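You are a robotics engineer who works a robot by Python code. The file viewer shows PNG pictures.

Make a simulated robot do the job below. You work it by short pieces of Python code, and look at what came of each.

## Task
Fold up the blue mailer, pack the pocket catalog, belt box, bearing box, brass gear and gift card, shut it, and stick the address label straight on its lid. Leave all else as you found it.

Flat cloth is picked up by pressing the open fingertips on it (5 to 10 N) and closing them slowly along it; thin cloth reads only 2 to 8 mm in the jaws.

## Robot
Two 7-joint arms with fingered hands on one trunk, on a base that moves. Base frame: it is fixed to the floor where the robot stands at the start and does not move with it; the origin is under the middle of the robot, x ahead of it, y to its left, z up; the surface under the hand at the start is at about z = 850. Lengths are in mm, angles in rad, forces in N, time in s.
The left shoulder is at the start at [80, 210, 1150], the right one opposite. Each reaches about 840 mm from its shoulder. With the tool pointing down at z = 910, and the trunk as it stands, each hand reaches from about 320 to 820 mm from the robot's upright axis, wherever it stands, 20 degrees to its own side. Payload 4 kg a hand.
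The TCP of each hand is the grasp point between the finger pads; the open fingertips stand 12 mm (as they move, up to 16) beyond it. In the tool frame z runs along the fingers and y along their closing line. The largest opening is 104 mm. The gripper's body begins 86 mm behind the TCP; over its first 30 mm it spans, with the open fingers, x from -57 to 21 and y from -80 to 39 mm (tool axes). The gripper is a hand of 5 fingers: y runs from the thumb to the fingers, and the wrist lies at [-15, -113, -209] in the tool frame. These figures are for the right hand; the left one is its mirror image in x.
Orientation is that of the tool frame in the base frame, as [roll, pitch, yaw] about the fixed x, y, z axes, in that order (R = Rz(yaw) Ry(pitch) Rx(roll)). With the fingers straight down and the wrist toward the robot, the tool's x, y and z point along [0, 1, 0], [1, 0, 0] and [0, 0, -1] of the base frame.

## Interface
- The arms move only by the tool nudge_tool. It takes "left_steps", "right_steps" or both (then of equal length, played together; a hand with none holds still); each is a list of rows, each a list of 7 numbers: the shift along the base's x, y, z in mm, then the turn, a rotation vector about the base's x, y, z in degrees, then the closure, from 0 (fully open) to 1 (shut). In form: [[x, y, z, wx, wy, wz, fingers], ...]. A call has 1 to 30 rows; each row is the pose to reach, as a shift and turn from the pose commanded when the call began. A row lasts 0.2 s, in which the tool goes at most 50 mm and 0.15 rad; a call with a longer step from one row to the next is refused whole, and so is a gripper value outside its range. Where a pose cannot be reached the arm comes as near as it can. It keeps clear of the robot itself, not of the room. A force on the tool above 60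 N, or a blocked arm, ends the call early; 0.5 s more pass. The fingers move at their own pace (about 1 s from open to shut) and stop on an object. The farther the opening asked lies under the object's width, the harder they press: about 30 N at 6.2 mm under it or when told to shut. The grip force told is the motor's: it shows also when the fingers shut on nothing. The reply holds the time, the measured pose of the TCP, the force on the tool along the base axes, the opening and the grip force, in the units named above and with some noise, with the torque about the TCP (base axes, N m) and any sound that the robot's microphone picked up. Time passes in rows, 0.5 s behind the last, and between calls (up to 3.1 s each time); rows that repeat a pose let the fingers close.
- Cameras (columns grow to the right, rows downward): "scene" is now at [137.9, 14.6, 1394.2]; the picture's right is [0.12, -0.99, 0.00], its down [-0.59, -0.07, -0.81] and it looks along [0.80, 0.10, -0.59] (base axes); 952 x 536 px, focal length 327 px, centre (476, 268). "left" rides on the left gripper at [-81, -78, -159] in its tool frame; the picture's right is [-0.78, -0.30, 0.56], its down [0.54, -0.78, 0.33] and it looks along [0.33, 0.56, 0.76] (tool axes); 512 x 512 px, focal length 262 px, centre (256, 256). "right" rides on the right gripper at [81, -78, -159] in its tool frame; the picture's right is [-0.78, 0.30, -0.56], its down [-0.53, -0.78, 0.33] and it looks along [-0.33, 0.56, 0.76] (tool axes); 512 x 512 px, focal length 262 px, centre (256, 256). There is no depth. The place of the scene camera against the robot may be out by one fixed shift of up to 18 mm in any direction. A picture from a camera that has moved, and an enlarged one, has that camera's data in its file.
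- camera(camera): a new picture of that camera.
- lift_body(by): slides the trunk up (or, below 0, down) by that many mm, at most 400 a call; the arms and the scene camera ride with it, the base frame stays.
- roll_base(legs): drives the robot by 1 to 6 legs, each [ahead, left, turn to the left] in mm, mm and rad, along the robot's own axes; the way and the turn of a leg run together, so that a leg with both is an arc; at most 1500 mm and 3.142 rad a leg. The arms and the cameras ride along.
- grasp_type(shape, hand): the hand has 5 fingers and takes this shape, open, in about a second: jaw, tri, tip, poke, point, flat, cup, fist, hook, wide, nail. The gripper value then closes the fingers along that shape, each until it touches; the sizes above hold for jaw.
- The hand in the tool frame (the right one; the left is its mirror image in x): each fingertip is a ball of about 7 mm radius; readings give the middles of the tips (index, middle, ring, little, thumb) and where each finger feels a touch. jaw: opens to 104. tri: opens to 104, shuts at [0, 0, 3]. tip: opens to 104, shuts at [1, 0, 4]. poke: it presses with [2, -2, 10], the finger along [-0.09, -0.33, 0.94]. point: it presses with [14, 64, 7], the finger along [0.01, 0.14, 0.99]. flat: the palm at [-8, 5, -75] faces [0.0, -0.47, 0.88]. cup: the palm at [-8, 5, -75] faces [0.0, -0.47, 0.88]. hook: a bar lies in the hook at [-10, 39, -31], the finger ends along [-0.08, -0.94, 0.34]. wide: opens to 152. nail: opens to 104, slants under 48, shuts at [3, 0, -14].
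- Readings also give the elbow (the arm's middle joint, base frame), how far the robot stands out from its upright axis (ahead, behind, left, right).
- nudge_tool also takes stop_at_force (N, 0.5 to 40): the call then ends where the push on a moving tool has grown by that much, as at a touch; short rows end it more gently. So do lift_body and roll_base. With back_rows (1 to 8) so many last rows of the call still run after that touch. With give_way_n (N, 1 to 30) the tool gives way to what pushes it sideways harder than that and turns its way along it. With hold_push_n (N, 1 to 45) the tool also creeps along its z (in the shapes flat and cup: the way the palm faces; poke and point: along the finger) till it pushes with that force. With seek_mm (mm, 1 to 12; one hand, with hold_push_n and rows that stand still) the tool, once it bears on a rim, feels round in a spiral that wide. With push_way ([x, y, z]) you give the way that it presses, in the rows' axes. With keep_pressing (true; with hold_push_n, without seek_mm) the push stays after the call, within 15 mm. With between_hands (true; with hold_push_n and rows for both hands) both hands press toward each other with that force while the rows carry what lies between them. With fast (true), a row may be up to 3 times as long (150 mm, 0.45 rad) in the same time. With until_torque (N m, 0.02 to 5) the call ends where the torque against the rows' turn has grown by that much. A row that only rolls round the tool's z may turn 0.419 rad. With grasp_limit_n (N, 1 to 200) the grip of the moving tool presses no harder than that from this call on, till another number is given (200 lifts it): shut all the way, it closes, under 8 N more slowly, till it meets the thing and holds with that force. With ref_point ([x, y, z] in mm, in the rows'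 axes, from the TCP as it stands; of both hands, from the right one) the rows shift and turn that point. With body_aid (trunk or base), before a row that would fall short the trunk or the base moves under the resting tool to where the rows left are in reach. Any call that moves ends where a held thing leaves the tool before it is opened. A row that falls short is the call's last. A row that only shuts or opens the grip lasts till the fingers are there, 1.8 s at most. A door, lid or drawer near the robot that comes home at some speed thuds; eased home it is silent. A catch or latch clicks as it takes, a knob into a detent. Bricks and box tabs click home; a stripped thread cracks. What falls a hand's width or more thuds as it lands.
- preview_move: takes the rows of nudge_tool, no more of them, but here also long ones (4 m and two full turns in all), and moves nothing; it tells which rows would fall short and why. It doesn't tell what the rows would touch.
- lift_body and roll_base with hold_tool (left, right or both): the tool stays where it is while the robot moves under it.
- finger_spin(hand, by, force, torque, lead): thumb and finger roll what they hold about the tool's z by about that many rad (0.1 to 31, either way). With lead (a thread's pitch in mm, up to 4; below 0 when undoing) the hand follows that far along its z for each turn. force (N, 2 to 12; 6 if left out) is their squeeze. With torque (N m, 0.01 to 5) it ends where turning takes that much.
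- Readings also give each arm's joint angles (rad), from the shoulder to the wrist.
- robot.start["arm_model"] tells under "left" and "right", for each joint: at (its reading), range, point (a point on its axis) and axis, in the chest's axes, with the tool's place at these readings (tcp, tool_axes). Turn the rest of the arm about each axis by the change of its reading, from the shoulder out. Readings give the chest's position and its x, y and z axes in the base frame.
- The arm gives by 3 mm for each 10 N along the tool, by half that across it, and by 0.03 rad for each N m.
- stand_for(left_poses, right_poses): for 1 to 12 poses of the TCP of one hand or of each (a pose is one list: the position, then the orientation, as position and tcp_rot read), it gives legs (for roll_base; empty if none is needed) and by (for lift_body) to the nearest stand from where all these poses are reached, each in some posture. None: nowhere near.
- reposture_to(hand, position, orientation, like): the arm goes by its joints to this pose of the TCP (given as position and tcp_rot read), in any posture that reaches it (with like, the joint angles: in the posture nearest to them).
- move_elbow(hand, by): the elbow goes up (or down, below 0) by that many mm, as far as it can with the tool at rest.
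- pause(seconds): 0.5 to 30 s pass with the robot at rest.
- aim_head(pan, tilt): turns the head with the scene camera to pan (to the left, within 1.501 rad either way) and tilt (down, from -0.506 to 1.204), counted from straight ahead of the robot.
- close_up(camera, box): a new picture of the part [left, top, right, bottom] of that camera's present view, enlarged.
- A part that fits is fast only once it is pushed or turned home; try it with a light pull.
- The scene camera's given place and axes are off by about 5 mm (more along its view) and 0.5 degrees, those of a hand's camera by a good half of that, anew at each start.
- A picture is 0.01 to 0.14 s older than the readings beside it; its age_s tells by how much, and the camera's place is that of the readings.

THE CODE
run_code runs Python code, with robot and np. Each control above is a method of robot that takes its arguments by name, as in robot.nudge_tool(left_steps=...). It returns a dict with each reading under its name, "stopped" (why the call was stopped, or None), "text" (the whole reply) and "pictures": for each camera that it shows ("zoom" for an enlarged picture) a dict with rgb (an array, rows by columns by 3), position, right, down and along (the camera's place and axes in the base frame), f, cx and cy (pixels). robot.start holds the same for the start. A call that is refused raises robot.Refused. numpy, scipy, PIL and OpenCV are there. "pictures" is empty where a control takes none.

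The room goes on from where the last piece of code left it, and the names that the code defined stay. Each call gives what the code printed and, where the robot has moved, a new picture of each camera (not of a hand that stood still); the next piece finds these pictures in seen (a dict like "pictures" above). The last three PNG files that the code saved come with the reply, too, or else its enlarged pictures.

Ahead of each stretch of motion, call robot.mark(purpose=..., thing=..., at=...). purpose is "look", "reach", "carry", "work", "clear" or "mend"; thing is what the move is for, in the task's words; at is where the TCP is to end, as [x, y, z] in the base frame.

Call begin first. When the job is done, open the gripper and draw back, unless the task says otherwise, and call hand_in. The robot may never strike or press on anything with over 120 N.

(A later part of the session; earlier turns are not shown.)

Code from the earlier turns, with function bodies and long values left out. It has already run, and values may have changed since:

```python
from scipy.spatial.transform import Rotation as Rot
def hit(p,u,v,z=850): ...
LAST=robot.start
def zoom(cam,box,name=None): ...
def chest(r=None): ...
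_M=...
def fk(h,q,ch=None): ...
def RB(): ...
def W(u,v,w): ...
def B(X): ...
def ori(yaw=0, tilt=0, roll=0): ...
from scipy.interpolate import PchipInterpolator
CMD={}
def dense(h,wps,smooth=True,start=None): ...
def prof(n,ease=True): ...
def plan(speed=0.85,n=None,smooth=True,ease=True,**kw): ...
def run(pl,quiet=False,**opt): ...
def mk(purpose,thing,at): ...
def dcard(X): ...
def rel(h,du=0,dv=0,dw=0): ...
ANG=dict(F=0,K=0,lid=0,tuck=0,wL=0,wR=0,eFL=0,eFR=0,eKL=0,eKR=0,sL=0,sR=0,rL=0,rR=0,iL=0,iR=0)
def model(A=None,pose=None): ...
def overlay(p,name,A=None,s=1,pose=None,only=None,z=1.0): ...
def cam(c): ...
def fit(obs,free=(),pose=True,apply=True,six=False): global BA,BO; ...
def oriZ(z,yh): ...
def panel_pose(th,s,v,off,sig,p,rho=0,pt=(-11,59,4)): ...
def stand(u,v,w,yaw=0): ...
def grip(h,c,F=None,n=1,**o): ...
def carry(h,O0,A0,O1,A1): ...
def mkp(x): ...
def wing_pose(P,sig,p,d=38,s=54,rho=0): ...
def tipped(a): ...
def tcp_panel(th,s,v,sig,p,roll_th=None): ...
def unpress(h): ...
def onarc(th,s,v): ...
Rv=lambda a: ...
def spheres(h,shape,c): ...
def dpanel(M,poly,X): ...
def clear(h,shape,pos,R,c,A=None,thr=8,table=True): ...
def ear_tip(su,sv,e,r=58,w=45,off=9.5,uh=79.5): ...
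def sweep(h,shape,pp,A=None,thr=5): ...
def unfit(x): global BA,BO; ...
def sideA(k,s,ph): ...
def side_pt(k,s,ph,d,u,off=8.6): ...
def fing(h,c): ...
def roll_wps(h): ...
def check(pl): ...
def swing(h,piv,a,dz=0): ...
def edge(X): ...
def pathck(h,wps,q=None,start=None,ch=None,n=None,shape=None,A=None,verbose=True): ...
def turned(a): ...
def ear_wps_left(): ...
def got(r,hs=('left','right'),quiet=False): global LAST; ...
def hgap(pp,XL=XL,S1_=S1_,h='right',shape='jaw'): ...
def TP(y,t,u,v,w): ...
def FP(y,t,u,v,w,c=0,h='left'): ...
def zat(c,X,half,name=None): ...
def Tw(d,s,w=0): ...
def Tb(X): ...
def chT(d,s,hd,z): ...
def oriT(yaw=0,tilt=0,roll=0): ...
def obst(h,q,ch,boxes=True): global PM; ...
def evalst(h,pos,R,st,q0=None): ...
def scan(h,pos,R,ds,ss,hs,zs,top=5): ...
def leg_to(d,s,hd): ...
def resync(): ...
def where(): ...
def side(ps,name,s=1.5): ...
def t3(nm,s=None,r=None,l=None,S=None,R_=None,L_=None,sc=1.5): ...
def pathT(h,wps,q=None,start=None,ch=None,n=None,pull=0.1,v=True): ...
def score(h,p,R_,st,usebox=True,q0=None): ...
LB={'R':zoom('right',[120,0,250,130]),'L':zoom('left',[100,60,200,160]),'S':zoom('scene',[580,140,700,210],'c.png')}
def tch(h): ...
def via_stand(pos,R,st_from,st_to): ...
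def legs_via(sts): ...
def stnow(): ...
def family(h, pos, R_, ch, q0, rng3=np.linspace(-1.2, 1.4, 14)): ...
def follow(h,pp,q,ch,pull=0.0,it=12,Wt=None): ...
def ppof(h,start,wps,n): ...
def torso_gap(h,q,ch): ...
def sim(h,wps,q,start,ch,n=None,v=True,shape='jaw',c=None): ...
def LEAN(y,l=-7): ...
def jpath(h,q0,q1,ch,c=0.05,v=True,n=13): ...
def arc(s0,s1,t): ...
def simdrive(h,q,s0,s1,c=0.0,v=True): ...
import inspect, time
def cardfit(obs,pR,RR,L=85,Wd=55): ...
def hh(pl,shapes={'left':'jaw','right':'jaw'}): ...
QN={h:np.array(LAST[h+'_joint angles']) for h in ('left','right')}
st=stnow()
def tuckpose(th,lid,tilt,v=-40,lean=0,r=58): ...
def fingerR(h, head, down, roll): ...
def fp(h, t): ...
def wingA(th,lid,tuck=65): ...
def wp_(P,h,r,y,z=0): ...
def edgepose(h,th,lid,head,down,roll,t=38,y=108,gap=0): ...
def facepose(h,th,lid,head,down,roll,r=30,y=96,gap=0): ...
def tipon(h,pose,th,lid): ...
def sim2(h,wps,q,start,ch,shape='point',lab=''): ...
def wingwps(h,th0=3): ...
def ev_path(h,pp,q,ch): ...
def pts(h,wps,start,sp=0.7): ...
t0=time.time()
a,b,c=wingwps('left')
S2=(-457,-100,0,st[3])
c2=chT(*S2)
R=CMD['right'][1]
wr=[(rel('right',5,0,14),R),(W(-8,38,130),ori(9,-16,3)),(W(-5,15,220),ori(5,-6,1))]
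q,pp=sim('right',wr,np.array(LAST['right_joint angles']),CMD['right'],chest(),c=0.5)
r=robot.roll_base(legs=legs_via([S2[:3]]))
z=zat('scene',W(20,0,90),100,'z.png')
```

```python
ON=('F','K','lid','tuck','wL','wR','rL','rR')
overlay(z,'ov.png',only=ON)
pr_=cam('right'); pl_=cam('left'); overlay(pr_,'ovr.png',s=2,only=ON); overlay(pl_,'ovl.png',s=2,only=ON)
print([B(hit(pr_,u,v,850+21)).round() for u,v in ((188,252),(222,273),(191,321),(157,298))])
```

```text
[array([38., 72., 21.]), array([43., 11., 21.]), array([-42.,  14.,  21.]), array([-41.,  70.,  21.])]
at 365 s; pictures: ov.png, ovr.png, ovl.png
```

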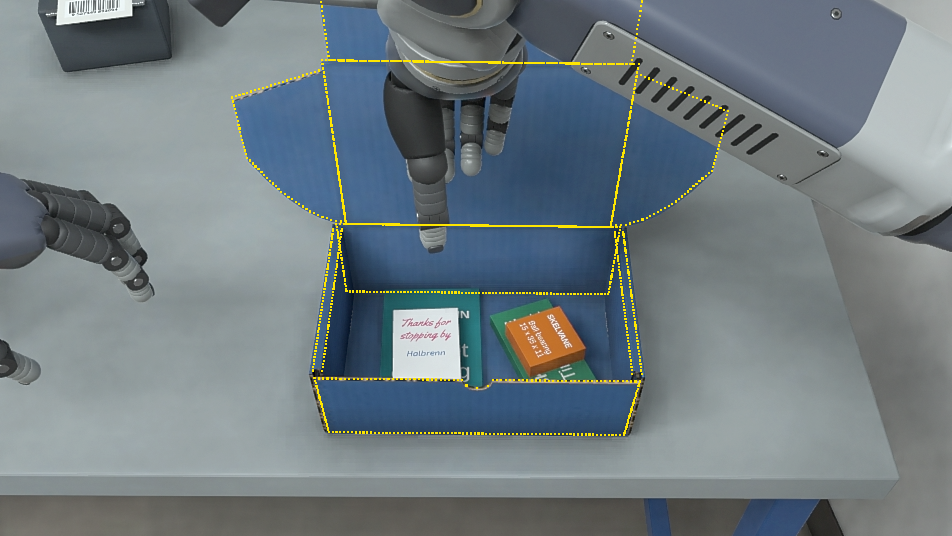

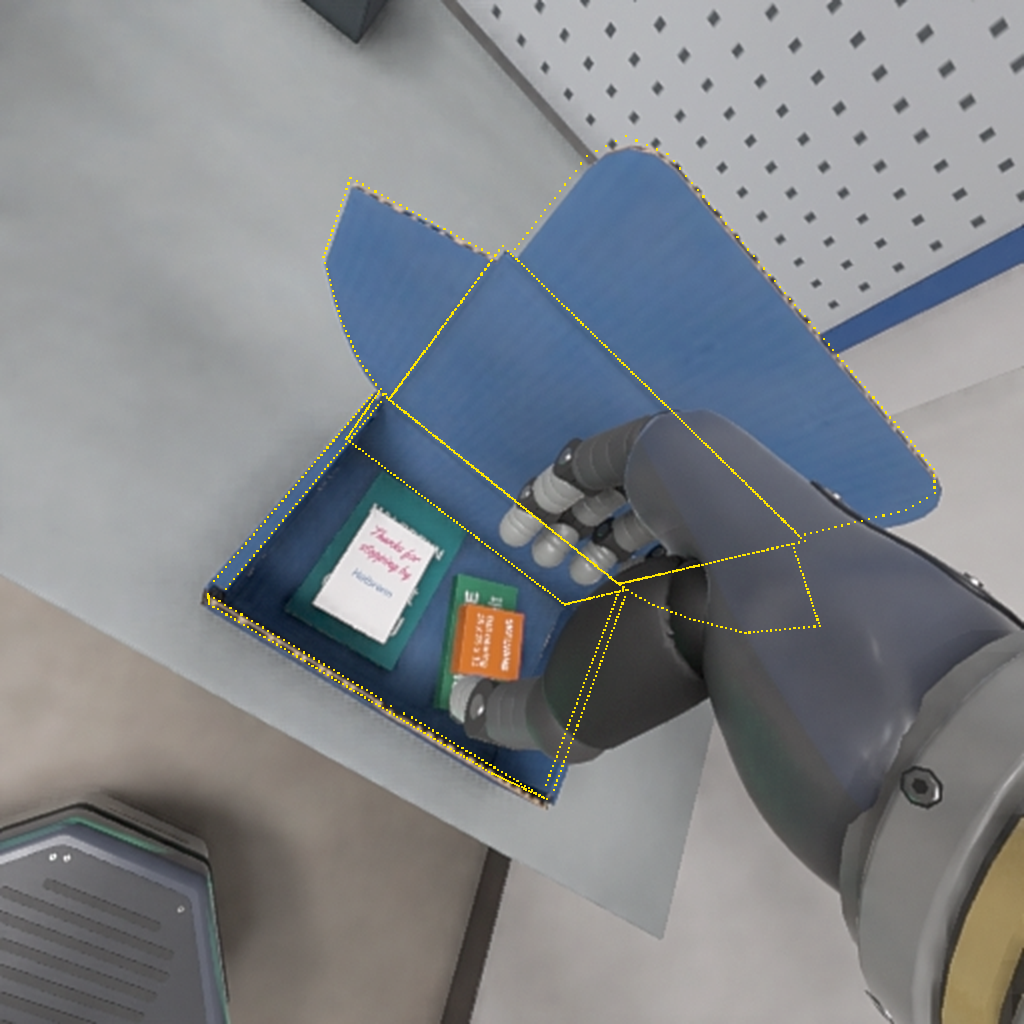

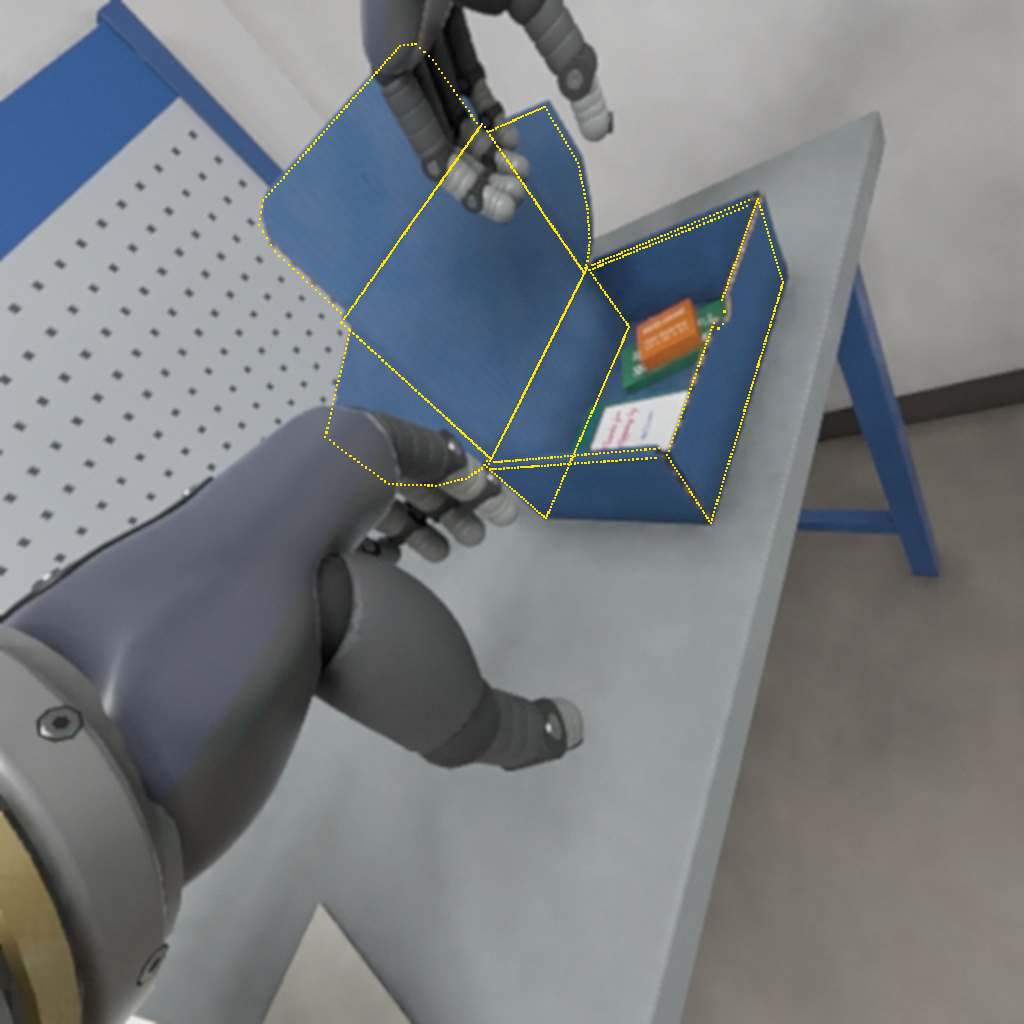

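```python
ch=chest(); QN={h:np.array(LAST[h+'_joint angles']) for h in ('left','right')}
LN=5
g=tuckpose(0,1.5,12,lean=LN,v=0,r=56)
wr=[(W(5,15,305),ori(2,3),0.55),(g[0]+RB()@[-22,2,34],g[1],0.6),(g[0]+RB()@[-2,0,22],g[1],0.6),(g[0],g[1],0.6)]
q,pp=sim('right',wr,QN['right'],CMD['right'],ch,c=0.6)
pl=plan(right=wr,speed=0.6); sweep('right','jaw',pl['right'],thr=9)
ev,s=dense('right',wr); sweep('right','jaw',ev(np.linspace(0,1,40)),thr=7)
print([B(p).round().tolist() for p,_,_ in pl['right']])
```

```text
right card 393 table 288 box 39 margin 0.32 torso 86 at [0, 0, 7, 1, 0] / 8 hand-card 408 err 0.0 [0.18, 1.51, -1.16, 1.22, 0.71, -1.36, 0.97] elb [ -86.3 -378.5  358.6]
[[-45.0, 29.0, 234.0], [-34.0, 25.0, 261.0], [-15.0, 20.0, 288.0], [6.0, 15.0, 306.0], [36.0, 7.0, 318.0], [67.0, 1.0, 321.0], [82.0, -0.0, 303.0], [83.0, -0.0, 289.0]]
at 365 s; pictures: none, as the robot has not moved
```

```python
mk('reach','blue mailer: tuck flap',g[0])
r=run(plan(right=wr,speed=0.5))
zl=zat('left',g[0],70,'zl.png'); zr=zat('right',g[0],110,'zr.png')
```

```text
t 367.2 stopped:  {}
L [-101.8  251.   163.6] yaw -50 roll -0 tilt 15 F [-0.4  0.5 -0.1] gap 71.3 grip 0.0 elb [-429.5  383.7  144. ] q [1.13, 0.7, -0.79, 1.77, 1.31, -1.57, -0.71]
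R [ 83.5  -0.5 288.6] yaw 1 roll 5 tilt 12 F [0.6 0.  0.3] gap 41.6 grip 0.0 elb [-202.8 -283.3  354.3] q [0.18, 1.51, -1.15, 1.25, 0.7, -1.38, 0.98]
at 367 s; pictures: scene, right, zl.png, zr.png
```

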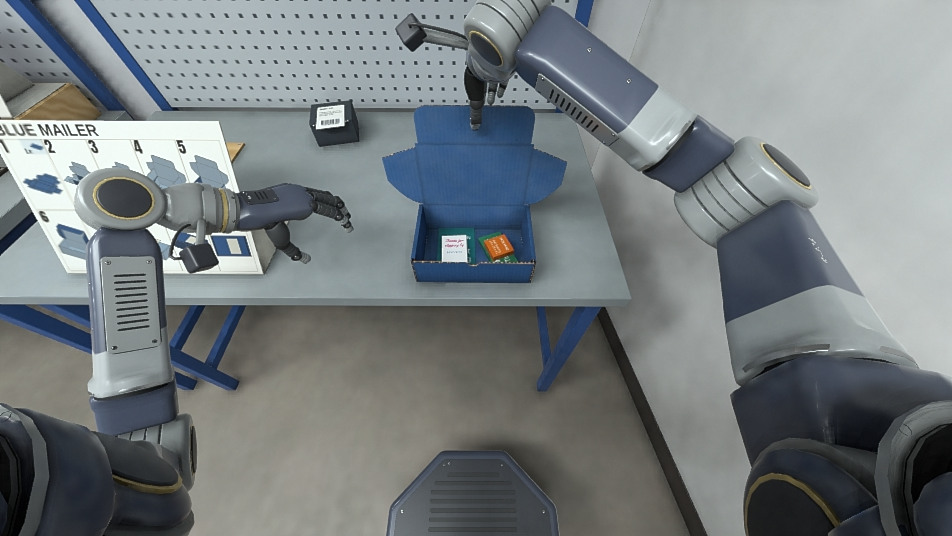

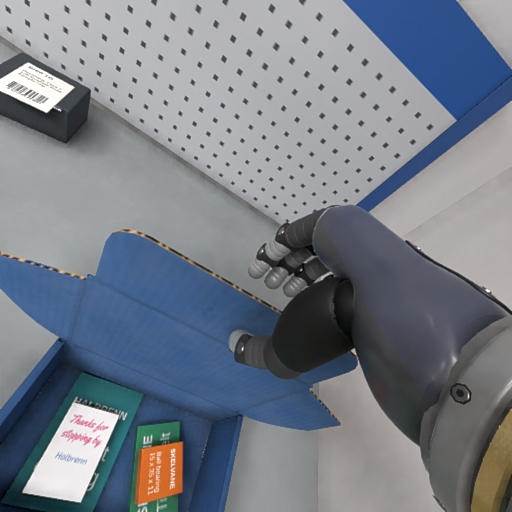

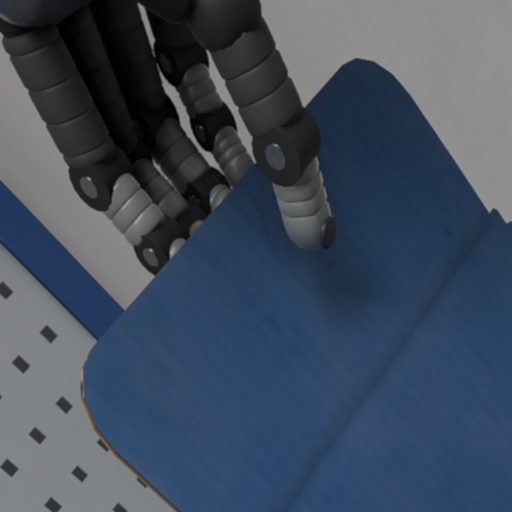

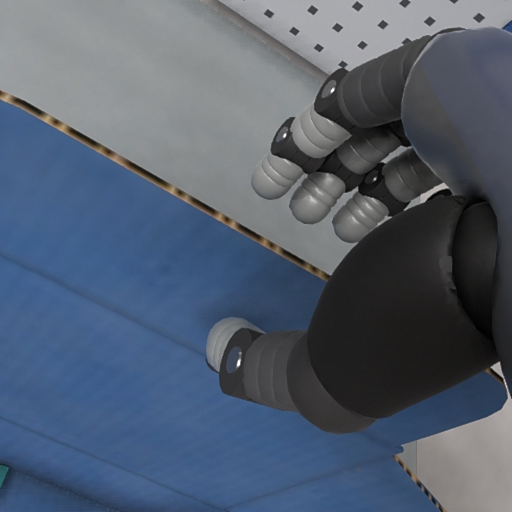

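```python
LB['R2']=zat('right',Tw(585,272,78),55); LB['S2']=zat('scene',Tw(585,272,78),30)
mk('work','blue mailer: tuck flap',tuckpose(108,2,88,lean=LN,v=0,r=56)[0])
r=grip('right',1,20)
wr=[tuckpose(th,l,t,lean=LN,v=0,r=56) for th,l,t in ((8,5,25),(22,4,32),(42,3,42))]
r=run(plan(right=wr,speed=0.5))
z=zat('scene',W(40,0,150),110); overlay(z,'ov.png',A={'tuck':42,'lid':3},only=ON)
pl_=cam('left'); overlay(pl_,'ovl.png',A={'tuck':42,'lid':3},s=2,only=ON)
```

```text
t 370.5 stopped:  {'left_mean force': [-0.21, 0.04, 0.07], 'right_mean force': [-0.03, -0.34, 0.0]}
L [-101.7  250.8  163.6] yaw -50 roll -0 tilt 15 F [-0.9 -0.5  0.2] gap 71.3 grip 0.1 elb [-430.1  379.9  143.8] q [1.13, 0.7, -0.79, 1.77, 1.31, -1.57, -0.71]
R [ 83.   -1.2 288. ] yaw 1 roll 5 tilt 12 F [ 0.  -1.1  0.3] gap 0.1 grip 20.0 elb [-204.3 -280.5  356.3] q [0.18, 1.51, -1.15, 1.24, 0.7, -1.38, 0.97]
  touch right [[80.4, 7.0, 284.6], [81.4, -11.0, 284.5], [80.3, -28.2, 284.9], [80.3, -43.5, 297.7], [77.9, -0.9, 282.8]]
t 372.3 stopped:  {}
L [-104.1  250.1  163.3] yaw -50 roll -0 tilt 15 F [ 0.6  0.2 -0.5] gap 71.3 grip 0.1 elb [-431.8  382.9  144.3] q [1.12, 0.7, -0.79, 1.77, 1.31, -1.57, -0.71]
R [ 36.9  -0.4 280.3] yaw 3 roll 4 tilt 43 F [-3.  -0.7 12.4] gap 0.1 grip 20.1 elb [-231.6 -328.4  300.9] q [0.35, 1.31, -1.44, 1.75, -0.01, -1.32, 1.41]
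  touch right [[37.1, 7.9, 277.1], [37.2, -9.9, 276.8], [35.9, -27.6, 277.9], [29.5, -41.7, 288.9], [36.0, 1.0, 273.9]]
  !! right off by [-1.9 -0.2  6.9]
at 372 s; pictures: scene, right, ov.png, ovl.png
```

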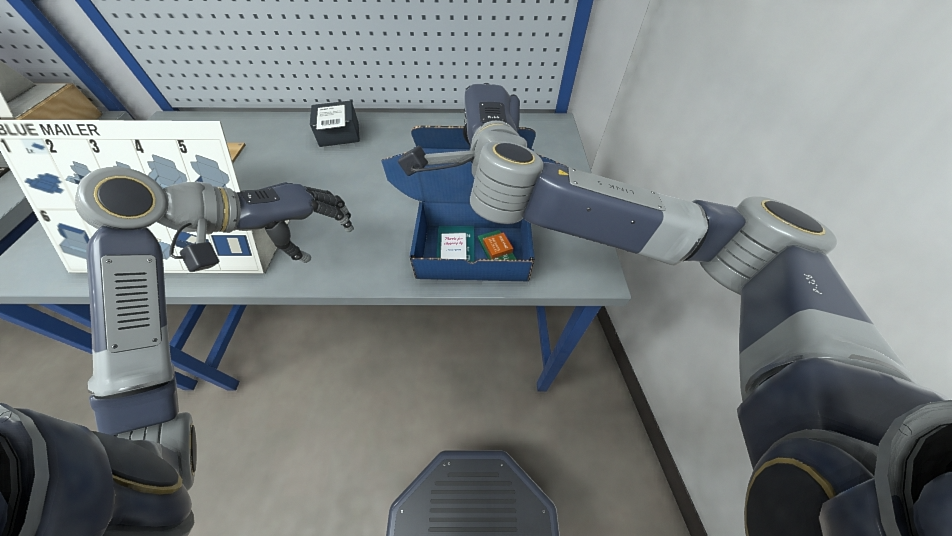

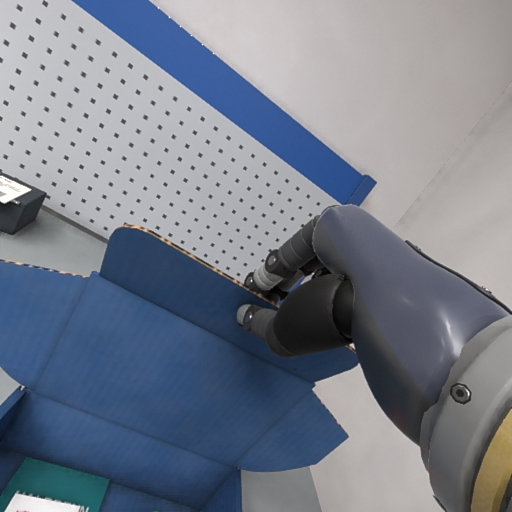

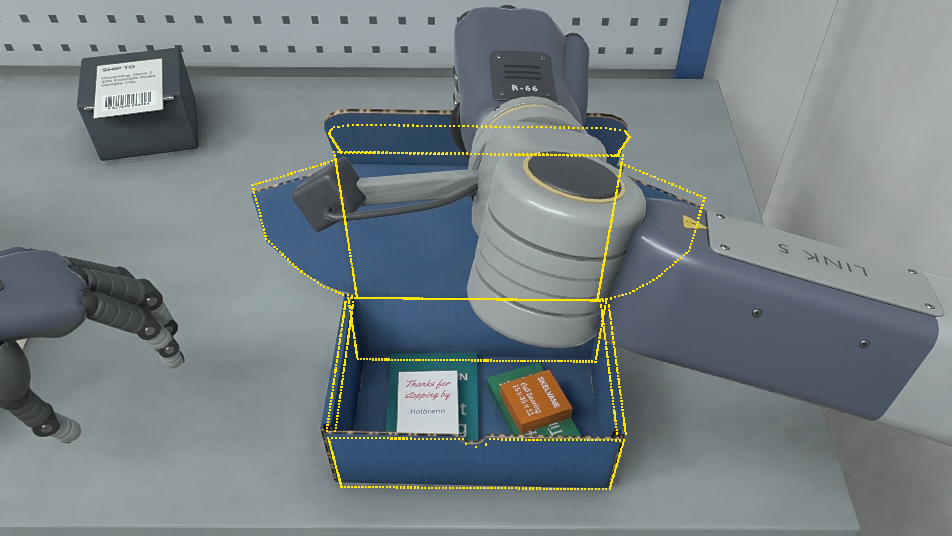

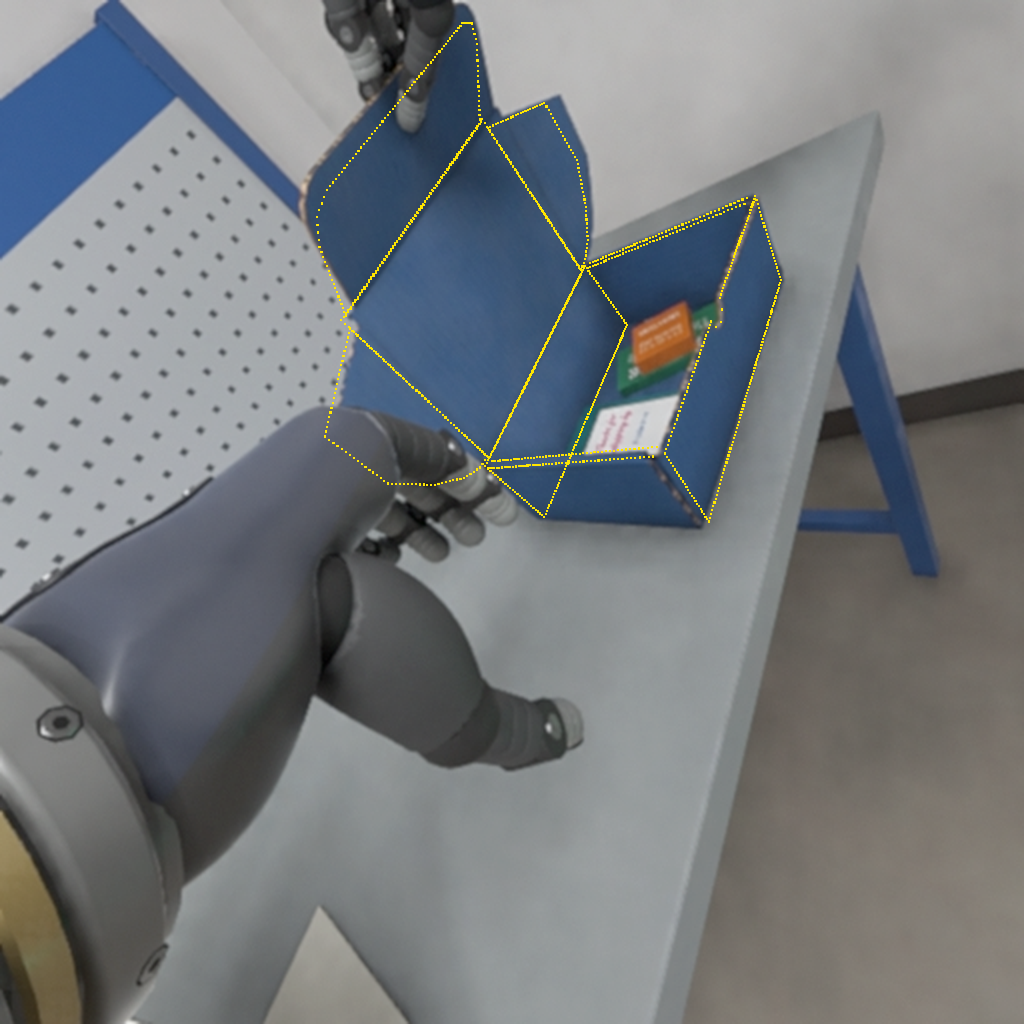

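```python
zs=zat('scene',W(20,0,130),100,'zs.png'); zl=zoom('left',[130,0,430,300]); zr=zoom('right',[0,160,352,512]); side([zl,zr],'zlr.png')
print(LAST['right_wrist_torque'] if 'right_wrist_torque' in LAST else [k for k in LAST])
```

```text
['stopped', 'text', 't', 'left_position', 'left_tcp_rot', 'left_wrist_force', 'left_ft_torque', 'left_finger_gap', 'left_grip_force', 'left_shape', 'left_fingertips', 'left_joint angles', 'left_elbow', 'right_position', 'right_tcp_rot', 'right_wrist_force', 'right_ft_torque', 'right_finger_gap', 'right_grip_force', 'right_shape', 'right_fingertips', 'right_touch', 'right_joint angles', 'right_elbow', "right joints allow a turn about the tool's z of", 'trunk travel left (down, up)', 'robot x, y, heading', 'stands out', 'chest position', 'chest axes', 'head pan, tilt', 'pictures']
at 372 s; pictures: zs.png, zlr.png
```

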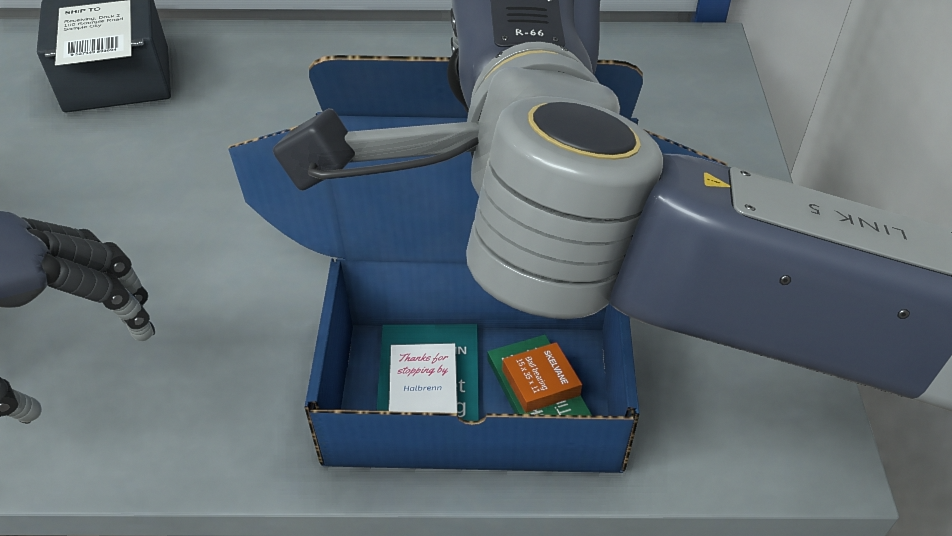

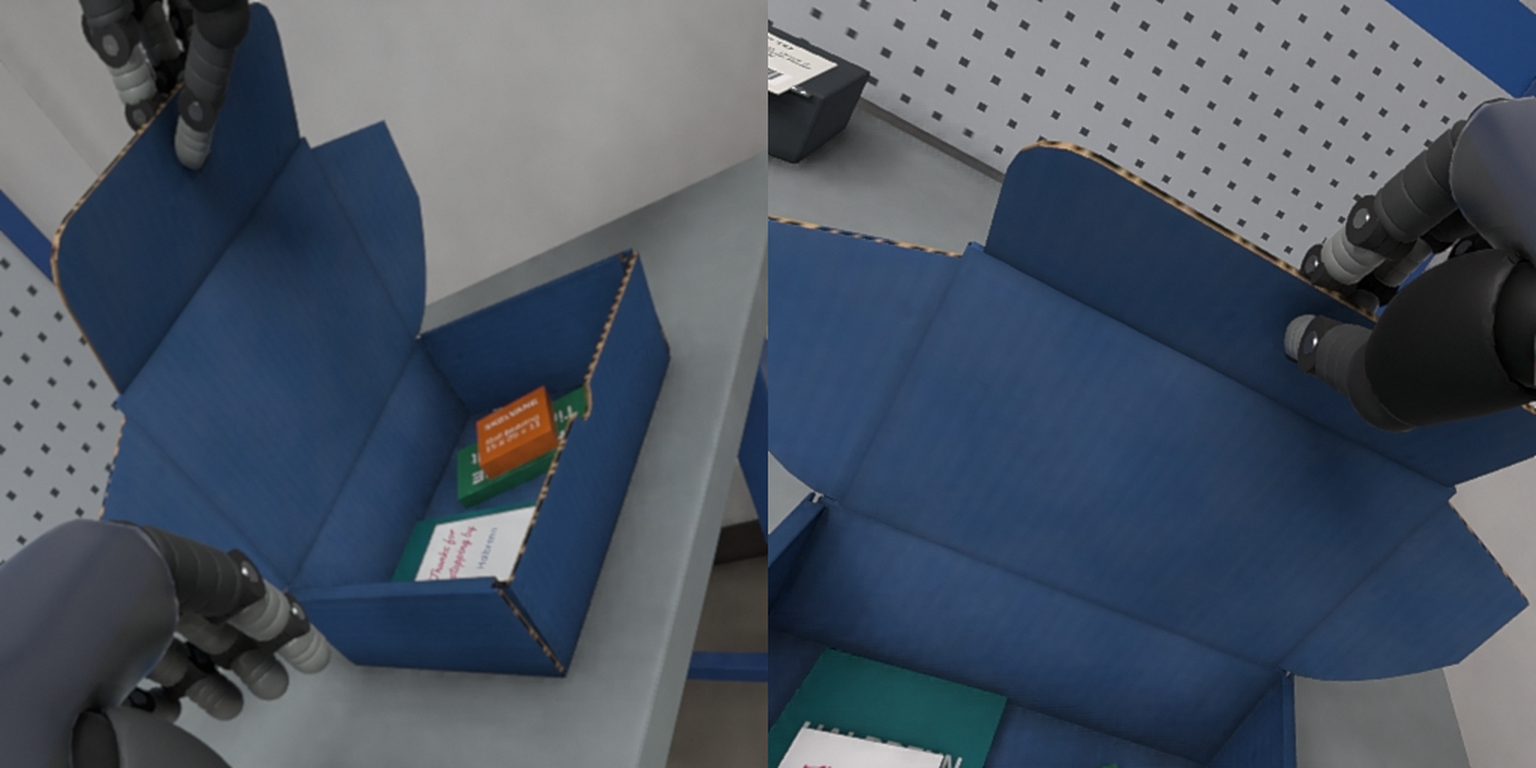

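```python
L_=lambda u,v:(u/1.5,v/1.5); R_2=lambda u,v:((u-768)/1.5,v/1.5)
obs=[(zs,'F',0,-118,322,464),(zs,'F',0,118,623,471),(zs,'F',77.5,-118,307,409),(zs,'F',77.5,118,636,418),(zs,'wL',69,-119,229,148),(zs,'wL',69,-66,246,202),(zs,'lid',0,110,340,260),(zs,'tuck',72,85,337,58),(zs,'tuck',72,-85,617,62),
 (zl,'F',0,-118,*L_(564,673)),(zl,'F',77.5,-118,*L_(510,582)),(zl,'F',77.5,118,*L_(636,254)),(zl,'F',0,118,*L_(668,355)),(zl,'lid',150,110,*L_(115,405)),(zl,'lid',150,-110,*L_(304,138)),(zl,'wR',69,119,*L_(384,122)),(zl,'lid',0,-110,*L_(417,338)),(zl,'tuck',72,85,*L_(68,217)),
 (zr,'lid',150,110,*R_2(971,243)),(zr,'lid',150,-110,*R_2(1455,487)),(zr,'wR',69,119,*R_2(1527,602)),(zr,'wR',69,66,*R_2(1459,662)),(zr,'lid',0,110,*R_2(833,504)),(zr,'lid',0,-110,*R_2(1278,672)),(zr,'tuck',72,85,*R_2(1066,147))]
x=fit(obs,free=('lid','tuck','wL','wR'),apply=False,six=True)
x=fit(obs,free=('lid','tuck','wL','wR','K'),apply=False)
print(np.array(LAST['right_ft_torque'])@RB())
```

```text
pose [-0.8  1.7 -1.4  2.5  0.7 -0.1] {'lid': 9.6, 'tuck': 23.7, 'wL': 1.5, 'wR': 7.7} res [2.6 4.4 1.8 2.  1.4 1.5 4.5 0.8 2.3 2.  1.7 3.6 1.6 0.5 1.5 3.1 5.6 2.9 2.1 0.6 1.2 0.7 2.3 4.4 4.8]
pose [ 2.5  1.2 -1.3  0.  -0.  -0. ] {'lid': 4.7, 'tuck': 24.1, 'wL': 0.3, 'wR': 7.0, 'K': 90.8} res [3.  3.8 3.1 2.1 0.5 0.7 5.3 0.5 2.8 0.5 2.7 1.5 4.4 0.6 0.4 1.7 5.5 3.1 1.4 1.4 0.5 0.7 2.3 3.1 6.1]
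[-0.1  0.1  0.1]
at 372 s; pictures: none, as the robot has not moved
```

```python
wr=[tuckpose(th,l,t,lean=LN,v=0,r=55) for th,l,t in ((60,3,53),(85,2,70),(110,2,88))]
q,pp=sim('right',wr,np.array(LAST['right_joint angles']),CMD['right'],chest(),c=1)
r=run(plan(right=wr,speed=0.55))
zs=zat('scene',W(20,0,130),100,'zs.png'); zl=zoom('left',[130,0,430,300]); zr=cam('right'); side([zl,zr],'zlr.png')
overlay(zl,'ovl.png',A={'tuck':108,'lid':2},s=2,only=ON)
```

```text
right card 374 table 56 box 37 margin 0.49 torso 83 at [8, 8, 8, 8, 8] / 9 hand-card 396 err 0.0 [0.29, 0.99, -1.92, 1.3, -1.24, -1.51, 2.16] elb [-138.1 -399.7  222.6]
t 374.8 stopped:  {}
L [-103.7  250.7  163.7] yaw -50 roll -0 tilt 15 F [-0.6  0.5  0.5] gap 71.3 grip 0.0 elb [-433.5  381.9  145.8] q [1.13, 0.7, -0.8, 1.77, 1.31, -1.56, -0.72]
R [ 26.8   0.6 214.4] yaw 5 roll 0 tilt 89 F [-1.2 -0.8  6.5] gap 0.1 grip 20.1 elb [-256.1 -300.5  229.1] q [0.29, 1.0, -1.94, 1.31, -1.25, -1.53, 2.18]
  touch right [[31.3, 8.1, 212.8], [34.7, -11.6, 213.5], [30.0, -25.2, 212.3], None, [26.5, 1.9, 208.7]]
at 375 s; pictures: scene, right, zs.png, zlr.png, ovl.png
```

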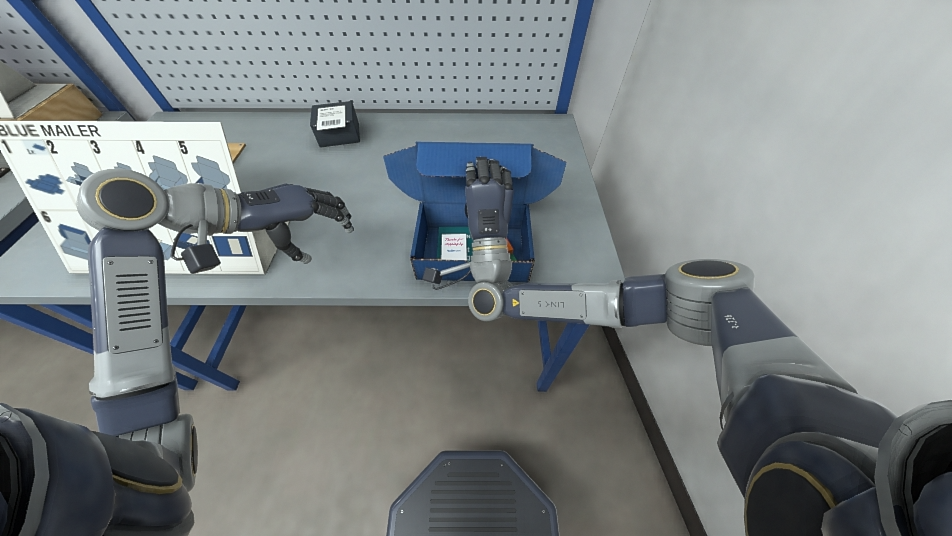

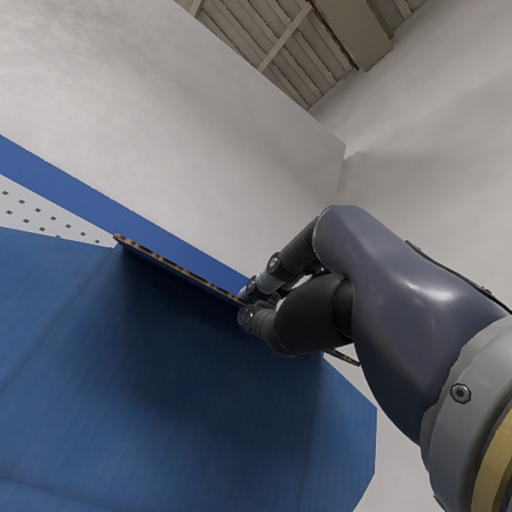

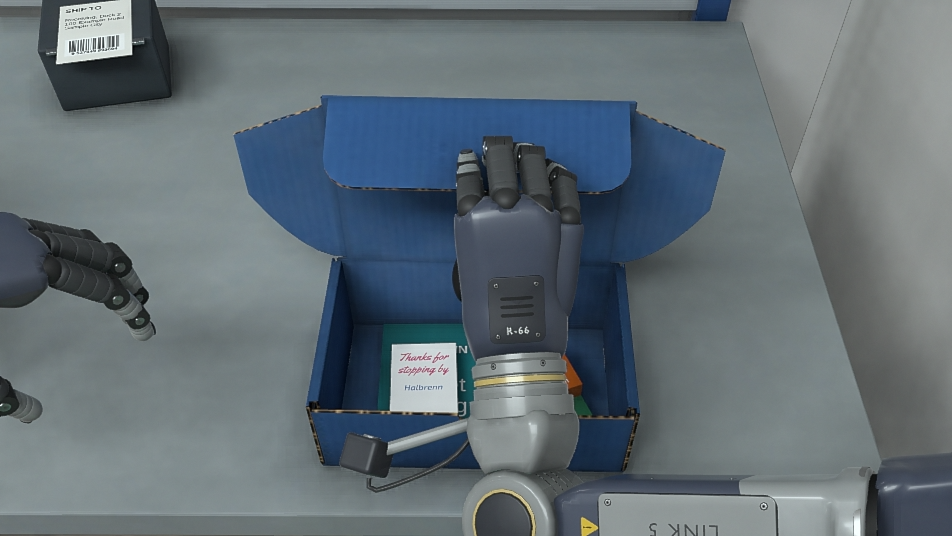

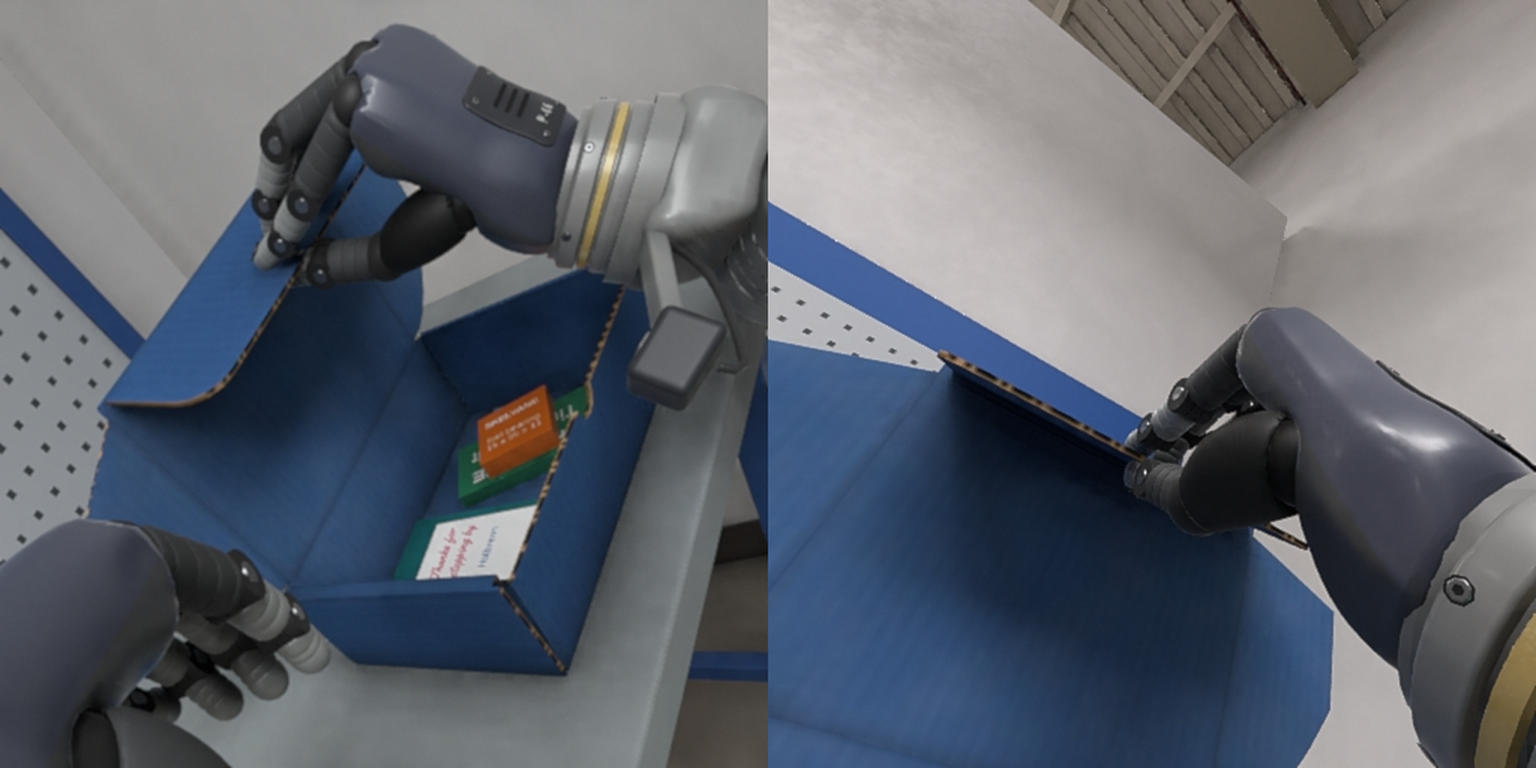

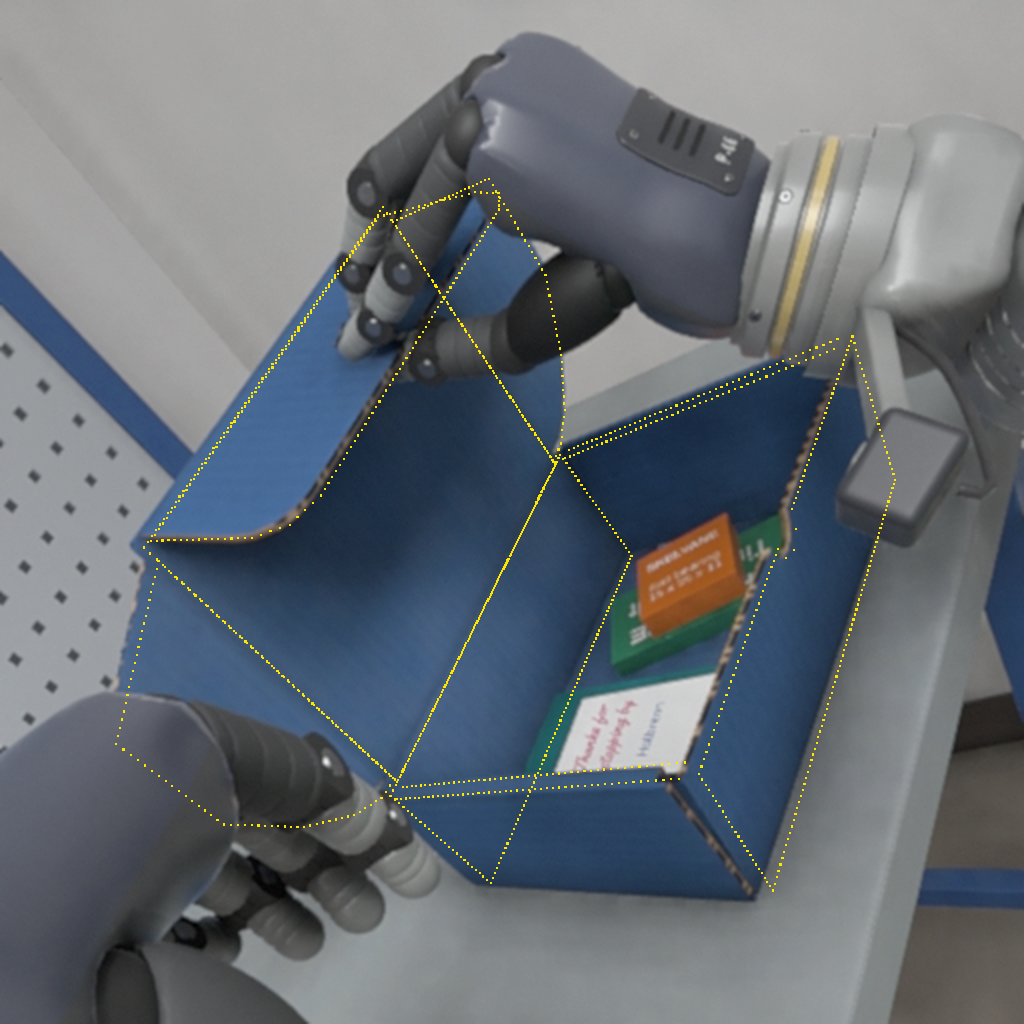

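```python
ch=chest(); QN={h:np.array(LAST[h+'_joint angles']) for h in ('left','right')}
ANG.update(tuck=64,lid=1.5); PM=model()
Rr=CMD['right'][1]
wrel=[(rel('right',-6,0,8),Rr,0.55),(rel('right',-45,-4,18),Rr,0.5),(rel('right',-100,-40,10),ori(0,80)@Rot.from_euler('y',12,degrees=True).as_matrix(),0.3)]
qr,e=sim2('right',wrel,QN['right'],CMD['right'],ch,lab='release')
PRE={}
for h,q0 in (('right',qr),('left',QN['left'])):
    m=1 if h=='left' else -1
    a,b,c=wingwps(h); pre=(a[0][0]+RB()@[-75,m*5,0],a[0][1]); pp=pts(h,a+b+c,(pre[0],pre[1],0))
    print(h,B(pre[0]),'tip',B(pre[0]+pre[1]@fp(h,0)[0]))
    for q,mg,P,dc,dt,db in family(h,pre[0],pre[1],ch,np.array([0.9,0.9,-1.4,1.2,-0.2,0.7,0.75]),np.linspace(-2.0,-1.0,6)):
        Q,o,err,sm=ev_path(h,pp,q,ch)
        print('  ',np.round(q,2).tolist(),'->',np.round(Q[-1],2).tolist(),o.round(2),'%.1f %.1f'%(sm,err),Tb(P[3]).round()); jpath(h,q0,q,ch,c=0.0)
        PRE[h,round(q[2],1)]=(pre,q)
```

```text
release r card 374 table 56 box 37 margin 0.35 torso 83 err 0.0 dqmax 0.14 sum 1.6 [0.65, 1.04, -2.21, 1.83, -1.26, -1.54, 2.06] elb [-176. -481.  243.]
right [  48.3 -234.6  132.1] tip [  44.7 -182.9  177.4]
   [1.08, 1.23, -2.0, 1.14, 0.55, 0.85, 0.2] -> [1.51, 0.76, -1.97, 1.76, 0.64, -0.05, -0.42] [608.2  69.4  58.5   0.4 110.4] 5.4 0.0 [-258. -567.  291.]
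  joint path: card 469 table 14 box -33 hand-card 474 hand-box -11 low -59 torso 106 tilt -80 [[46.0, -140.0, 222.0], [114.0, -186.0, 65.0], [115.0, -236.0, -24.0], [125.0, -262.0, -0.0], [168.0, -335.0, 132.0]]
   [1.13, 1.1, -1.8, 1.14, 0.21, 0.8, 0.38] -> [1.5, 0.78, -1.98, 1.76, 0.22, -0.04, 0.02] [608.2  69.4  58.5   0.4 105.6] 5.1 0.0 [-279. -558.  251.]
  joint path: card 468 table 40 box -23 hand-card 476 hand-box -11 low -34 torso 106 tilt -80 [[46.0, -140.0, 222.0], [123.0, -182.0, 90.0], [141.0, -232.0, 9.0], [149.0, -266.0, 22.0], [168.0, -335.0, 132.0]]
   [1.15, 0.96, -1.6, 1.14, -0.13, 0.79, 0.57] -> [1.49, 0.79, -1.98, 1.76, -0.16, -0.04, 0.41] [608.2  69.4  58.5   0.4 101.6] 5.3 0.0 [-294. -540.  213.]
  joint path: card 468 table 52 box -4 hand-card 474 hand-box -11 low -6 torso 106 tilt -80 [[46.0, -140.0, 222.0], [129.0, -174.0, 115.0], [162.0, -224.0, 44.0], [170.0, -267.0, 48.0], [168.0, -335.0, 132.0]]
   [1.14, 0.84, -1.4, 1.14, -0.43, 0.83, 0.73] -> [1.48, 0.81, -1.99, 1.76, -0.53, -0.04, 0.79] [608.2  69.4  58.5   0.4  93.8] 5.9 0.0 [-301. -516.  181.]
  joint path: card 464 table 65 box 19 hand-card 470 hand-box -11 low 21 torso 106 tilt -80 [[46.0, -140.0, 222.0], [133.0, -164.0, 138.0], [177.0, -213.0, 78.0], [185.0, -265.0, 74.0], [168.0, -335.0, 132.0]]
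   [1.09, 0.73, -1.2, 1.14, -0.68, 0.89, 0.85] -> [1.46, 0.83, -2.0, 1.76, -0.94, -0.06, 1.22] [608.2  69.4  58.5   0.4  82.9] 6.8 0.0 [-304. -490.  156.]
  joint path: card 460 table 72 box 18 hand-card 465 hand-box -11 low 47 torso 99 tilt -80 [[46.0, -140.0, 222.0], [136.0, -154.0, 159.0], [188.0, -202.0, 110.0], [197.0, -262.0, 98.0], [168.0, -335.0, 132.0]]
   [1.03, 0.65, -1.0, 1.14, -0.88, 0.95, 0.94] -> [1.77, 0.35, -1.83, 1.76, -1.85, 0.45, 1.69] [608.2  69.4  58.5   0.1  62.6] 7.5 0.0 [-302. -464.  138.]
  joint path: card 456 table 72 box 14 hand-card 458 hand-box -11 low 69 torso 89 tilt -80 [[46.0, -140.0, 222.0], [138.0, -144.0, 179.0], [197.0, -191.0, 141.0], [207.0, -258.0, 122.0], [168.0, -335.0, 132.0]]
left [ 48.3 234.6 132.1] tip [ 44.7 182.9 177.4]
   [1.07, 1.23, -2.0, 1.14, 0.56, 0.85, 0.2] -> [1.5, 0.75, -1.96, 1.76, 0.65, -0.05, -0.44] [ 10.8  69.4  58.5   0.4 107.2] 5.4 0.0 [-254.  371.  291.]
  joint path: card 64 table 72 box 81 hand-card 116 hand-box 12 low 76 torso 92 tilt -64 [[15.0, 151.0, 165.0], [130.0, 162.0, 146.0], [206.0, 177.0, 142.0], [225.0, 164.0, 148.0], [169.0, 134.0, 132.0]]
   [1.12, 1.09, -1.8, 1.14, 0.22, 0.8, 0.38] -> [1.49, 0.77, -1.97, 1.76, 0.22, -0.04, 0.01] [ 10.8  69.4  58.5   0.4 102.5] 5.1 0.0 [-275.  363.  251.]
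  joint path: card 64 table 72 box 99 hand-card 93 hand-box 19 low 76 torso 92 tilt -65 [[15.0, 151.0, 165.0], [133.0, 190.0, 146.0], [211.0, 221.0, 153.0], [230.0, 196.0, 167.0], [169.0, 134.0, 132.0]]
   [1.14, 0.96, -1.6, 1.14, -0.12, 0.79, 0.57] -> [1.48, 0.79, -1.98, 1.76, -0.16, -0.04, 0.41] [10.8 69.4 58.5  0.4 98.7] 5.3 0.0 [-290.  344.  213.]
  joint path: card 52 table 72 box 106 hand-card 55 hand-box 19 low 76 torso 92 tilt -67 [[15.0, 151.0, 165.0], [136.0, 216.0, 146.0], [212.0, 262.0, 166.0], [232.0, 224.0, 186.0], [169.0, 134.0, 132.0]]
   [1.13, 0.84, -1.4, 1.14, -0.43, 0.82, 0.73] -> [1.47, 0.8, -1.99, 1.76, -0.52, -0.05, 0.78] [10.8 69.4 58.5  0.4 91. ] 5.8 0.0 [-298.  320.  181.]
  joint path: card 34 table 72 box 107 hand-card 19 hand-box 19 low 76 torso 92 tilt -70 [[15.0, 151.0, 165.0], [140.0, 238.0, 148.0], [212.0, 296.0, 180.0], [231.0, 245.0, 205.0], [169.0, 134.0, 132.0]]
   [1.08, 0.73, -1.2, 1.14, -0.68, 0.88, 0.85] -> [1.45, 0.84, -2.0, 1.76, -0.92, -0.07, 1.21] [10.8 69.4 58.5  0.4 80.3] 6.8 0.0 [-301.  294.  156.]
  joint path: card 29 table 72 box 107 hand-card -3 hand-box 19 low 76 torso 92 tilt -73 [[15.0, 151.0, 165.0], [143.0, 255.0, 153.0], [210.0, 322.0, 196.0], [228.0, 261.0, 222.0], [169.0, 134.0, 132.0]]
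   [1.02, 0.65, -1.0, 1.14, -0.88, 0.95, 0.94] -> [1.74, 0.36, -1.83, 1.76, -1.86, 0.43, 1.72] [10.8 69.4 58.5  0.1 61.2] 7.5 0.0 [-299.  268.  138.]
  joint path: card 32 table 72 box 107 hand-card -9 hand-box 19 low 76 torso 86 tilt -76 [[15.0, 151.0, 165.0], [147.0, 269.0, 159.0], [208.0, 342.0, 212.0], [225.0, 272.0, 238.0], [169.0, 134.0, 132.0]]
at 375 s; pictures: none, as the robot has not moved
```

```python
def handclr(h,p,R_,shape='point',c=0):
    S_=spheres(h,shape,c)[1]; X=p+S_[:,:3]@R_.T
    return min(min((dpanel(M,poly,X)-S_[:,3]).min() for nm,(M,poly) in PM.items() if nm in('lid','tuck','wL','wR','F','sL','sR')),(X[:,2]-S_[:,3]).min()-850,(dcard(X)-S_[:,3]).min())
def jrows(h,qs,ch,n):
    f=PchipInterpolator(np.linspace(0,1,len(qs)),np.array(qs)); return [fk(h,f(t),ch)[:2]+(0,) for t in prof(n,True)]
def search(h,q0,q1,ch,N=150,seed=0,n=14,goal=None):
    rng=np.random.default_rng(seed); lo,hi=_M[h]['rng'].T; best=[]; cen=(q0+q1)/2; sg=np.array([.2,.2,.3,.3,.5,.5,.5])
    def cost(qm):
        pp=jrows(h,[q0,qm,q1],ch,n); P=np.array([fk(h,q0,ch)[0]]+[p[0] for p in pp]); L=np.linalg.norm(np.diff(P,axis=0),axis=1).sum()
        Rs=[fk(h,q0,ch)[1]]+[p[1] for p in pp]; A=sum(Rot.from_matrix(a@b.T).magnitude() for a,b in zip(Rs,Rs[1:]))
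        cl=min(handclr(h,p[0],p[1]) for p in pp[:-1]); Q=follow(h,pp,q0,ch,it=5); ob=min(min(obst(h,q_,ch)) for q_ in Q[::3])
        dev=np.abs(Q[-1]-q1)[[2,4,5]].sum(); dq=np.abs(np.diff(np.vstack([q0,Q]),axis=0)).max()
        return L/300+A*0.7+max(0,25-cl)/10+max(0,12-ob)/10+dev*1.5+dq*2,(round(L),round(A,2),round(cl),round(ob),round(dev,2),round(dq,2)),Q[-1]
    for g_ in range(5):
        for i in range(N//5):
            qm=np.clip(cen+sg*rng.normal(size=7),lo+.1,hi-.1); best.append(cost(qm)+(qm,))
        best.sort(key=lambda b:b[0]); cen=np.mean([b[3] for b in best[:4]],0); sg=sg*0.65
    for b in best[:3]: print(round(b[0],2),b[1],b[2].round(2).tolist(),b[3].round(2).tolist())
    return best[0][3]
t0=time.time()
qmR=search('right',qr,PRE['right',-1.6][1],ch,N=250); qmL=search('left',QN['left'],PRE['left',-1.6][1],ch,N=250)
print(time.time()-t0)
```

```text
4.94 (540, 3.21, 25, 44, np.float64(0.08), np.float64(0.39)) [1.15, 0.98, -1.63, 1.14, -0.08, 0.79, 0.54] [0.96, 1.19, -1.45, 1.5, 0.48, -0.97, 1.28]
4.94 (557, 3.18, 24, 50, np.float64(0.03), np.float64(0.36)) [1.15, 0.95, -1.59, 1.14, -0.15, 0.8, 0.58] [0.99, 1.25, -1.54, 1.49, 0.41, -1.0, 1.43]
4.95 (551, 3.13, 24, 48, np.float64(0.06), np.float64(0.37)) [1.15, 0.95, -1.58, 1.14, -0.16, 0.8, 0.59] [0.98, 1.2, -1.48, 1.49, 0.41, -0.98, 1.29]
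5.52 (496, 2.33, 24, 76, np.float64(1.07), np.float64(0.28)) [1.08, 1.21, -1.97, 1.14, 0.52, 0.84, 0.22] [1.02, 0.45, -0.97, 1.77, 0.22, -0.3, 0.04]
5.65 (522, 2.52, 24, 77, np.float64(1.0), np.float64(0.29)) [1.08, 1.2, -1.95, 1.14, 0.48, 0.83, 0.24] [1.08, 0.4, -0.92, 1.81, 0.24, -0.3, 0.06]
5.66 (454, 2.23, 25, 76, np.float64(1.28), np.float64(0.33)) [1.05, 1.26, -2.04, 1.14, 0.63, 0.87, 0.16] [1.03, 0.45, -1.05, 1.75, 0.36, -0.21, 0.06]
34.35826373100281
at 375 s; pictures: none, as the robot has not moved
```

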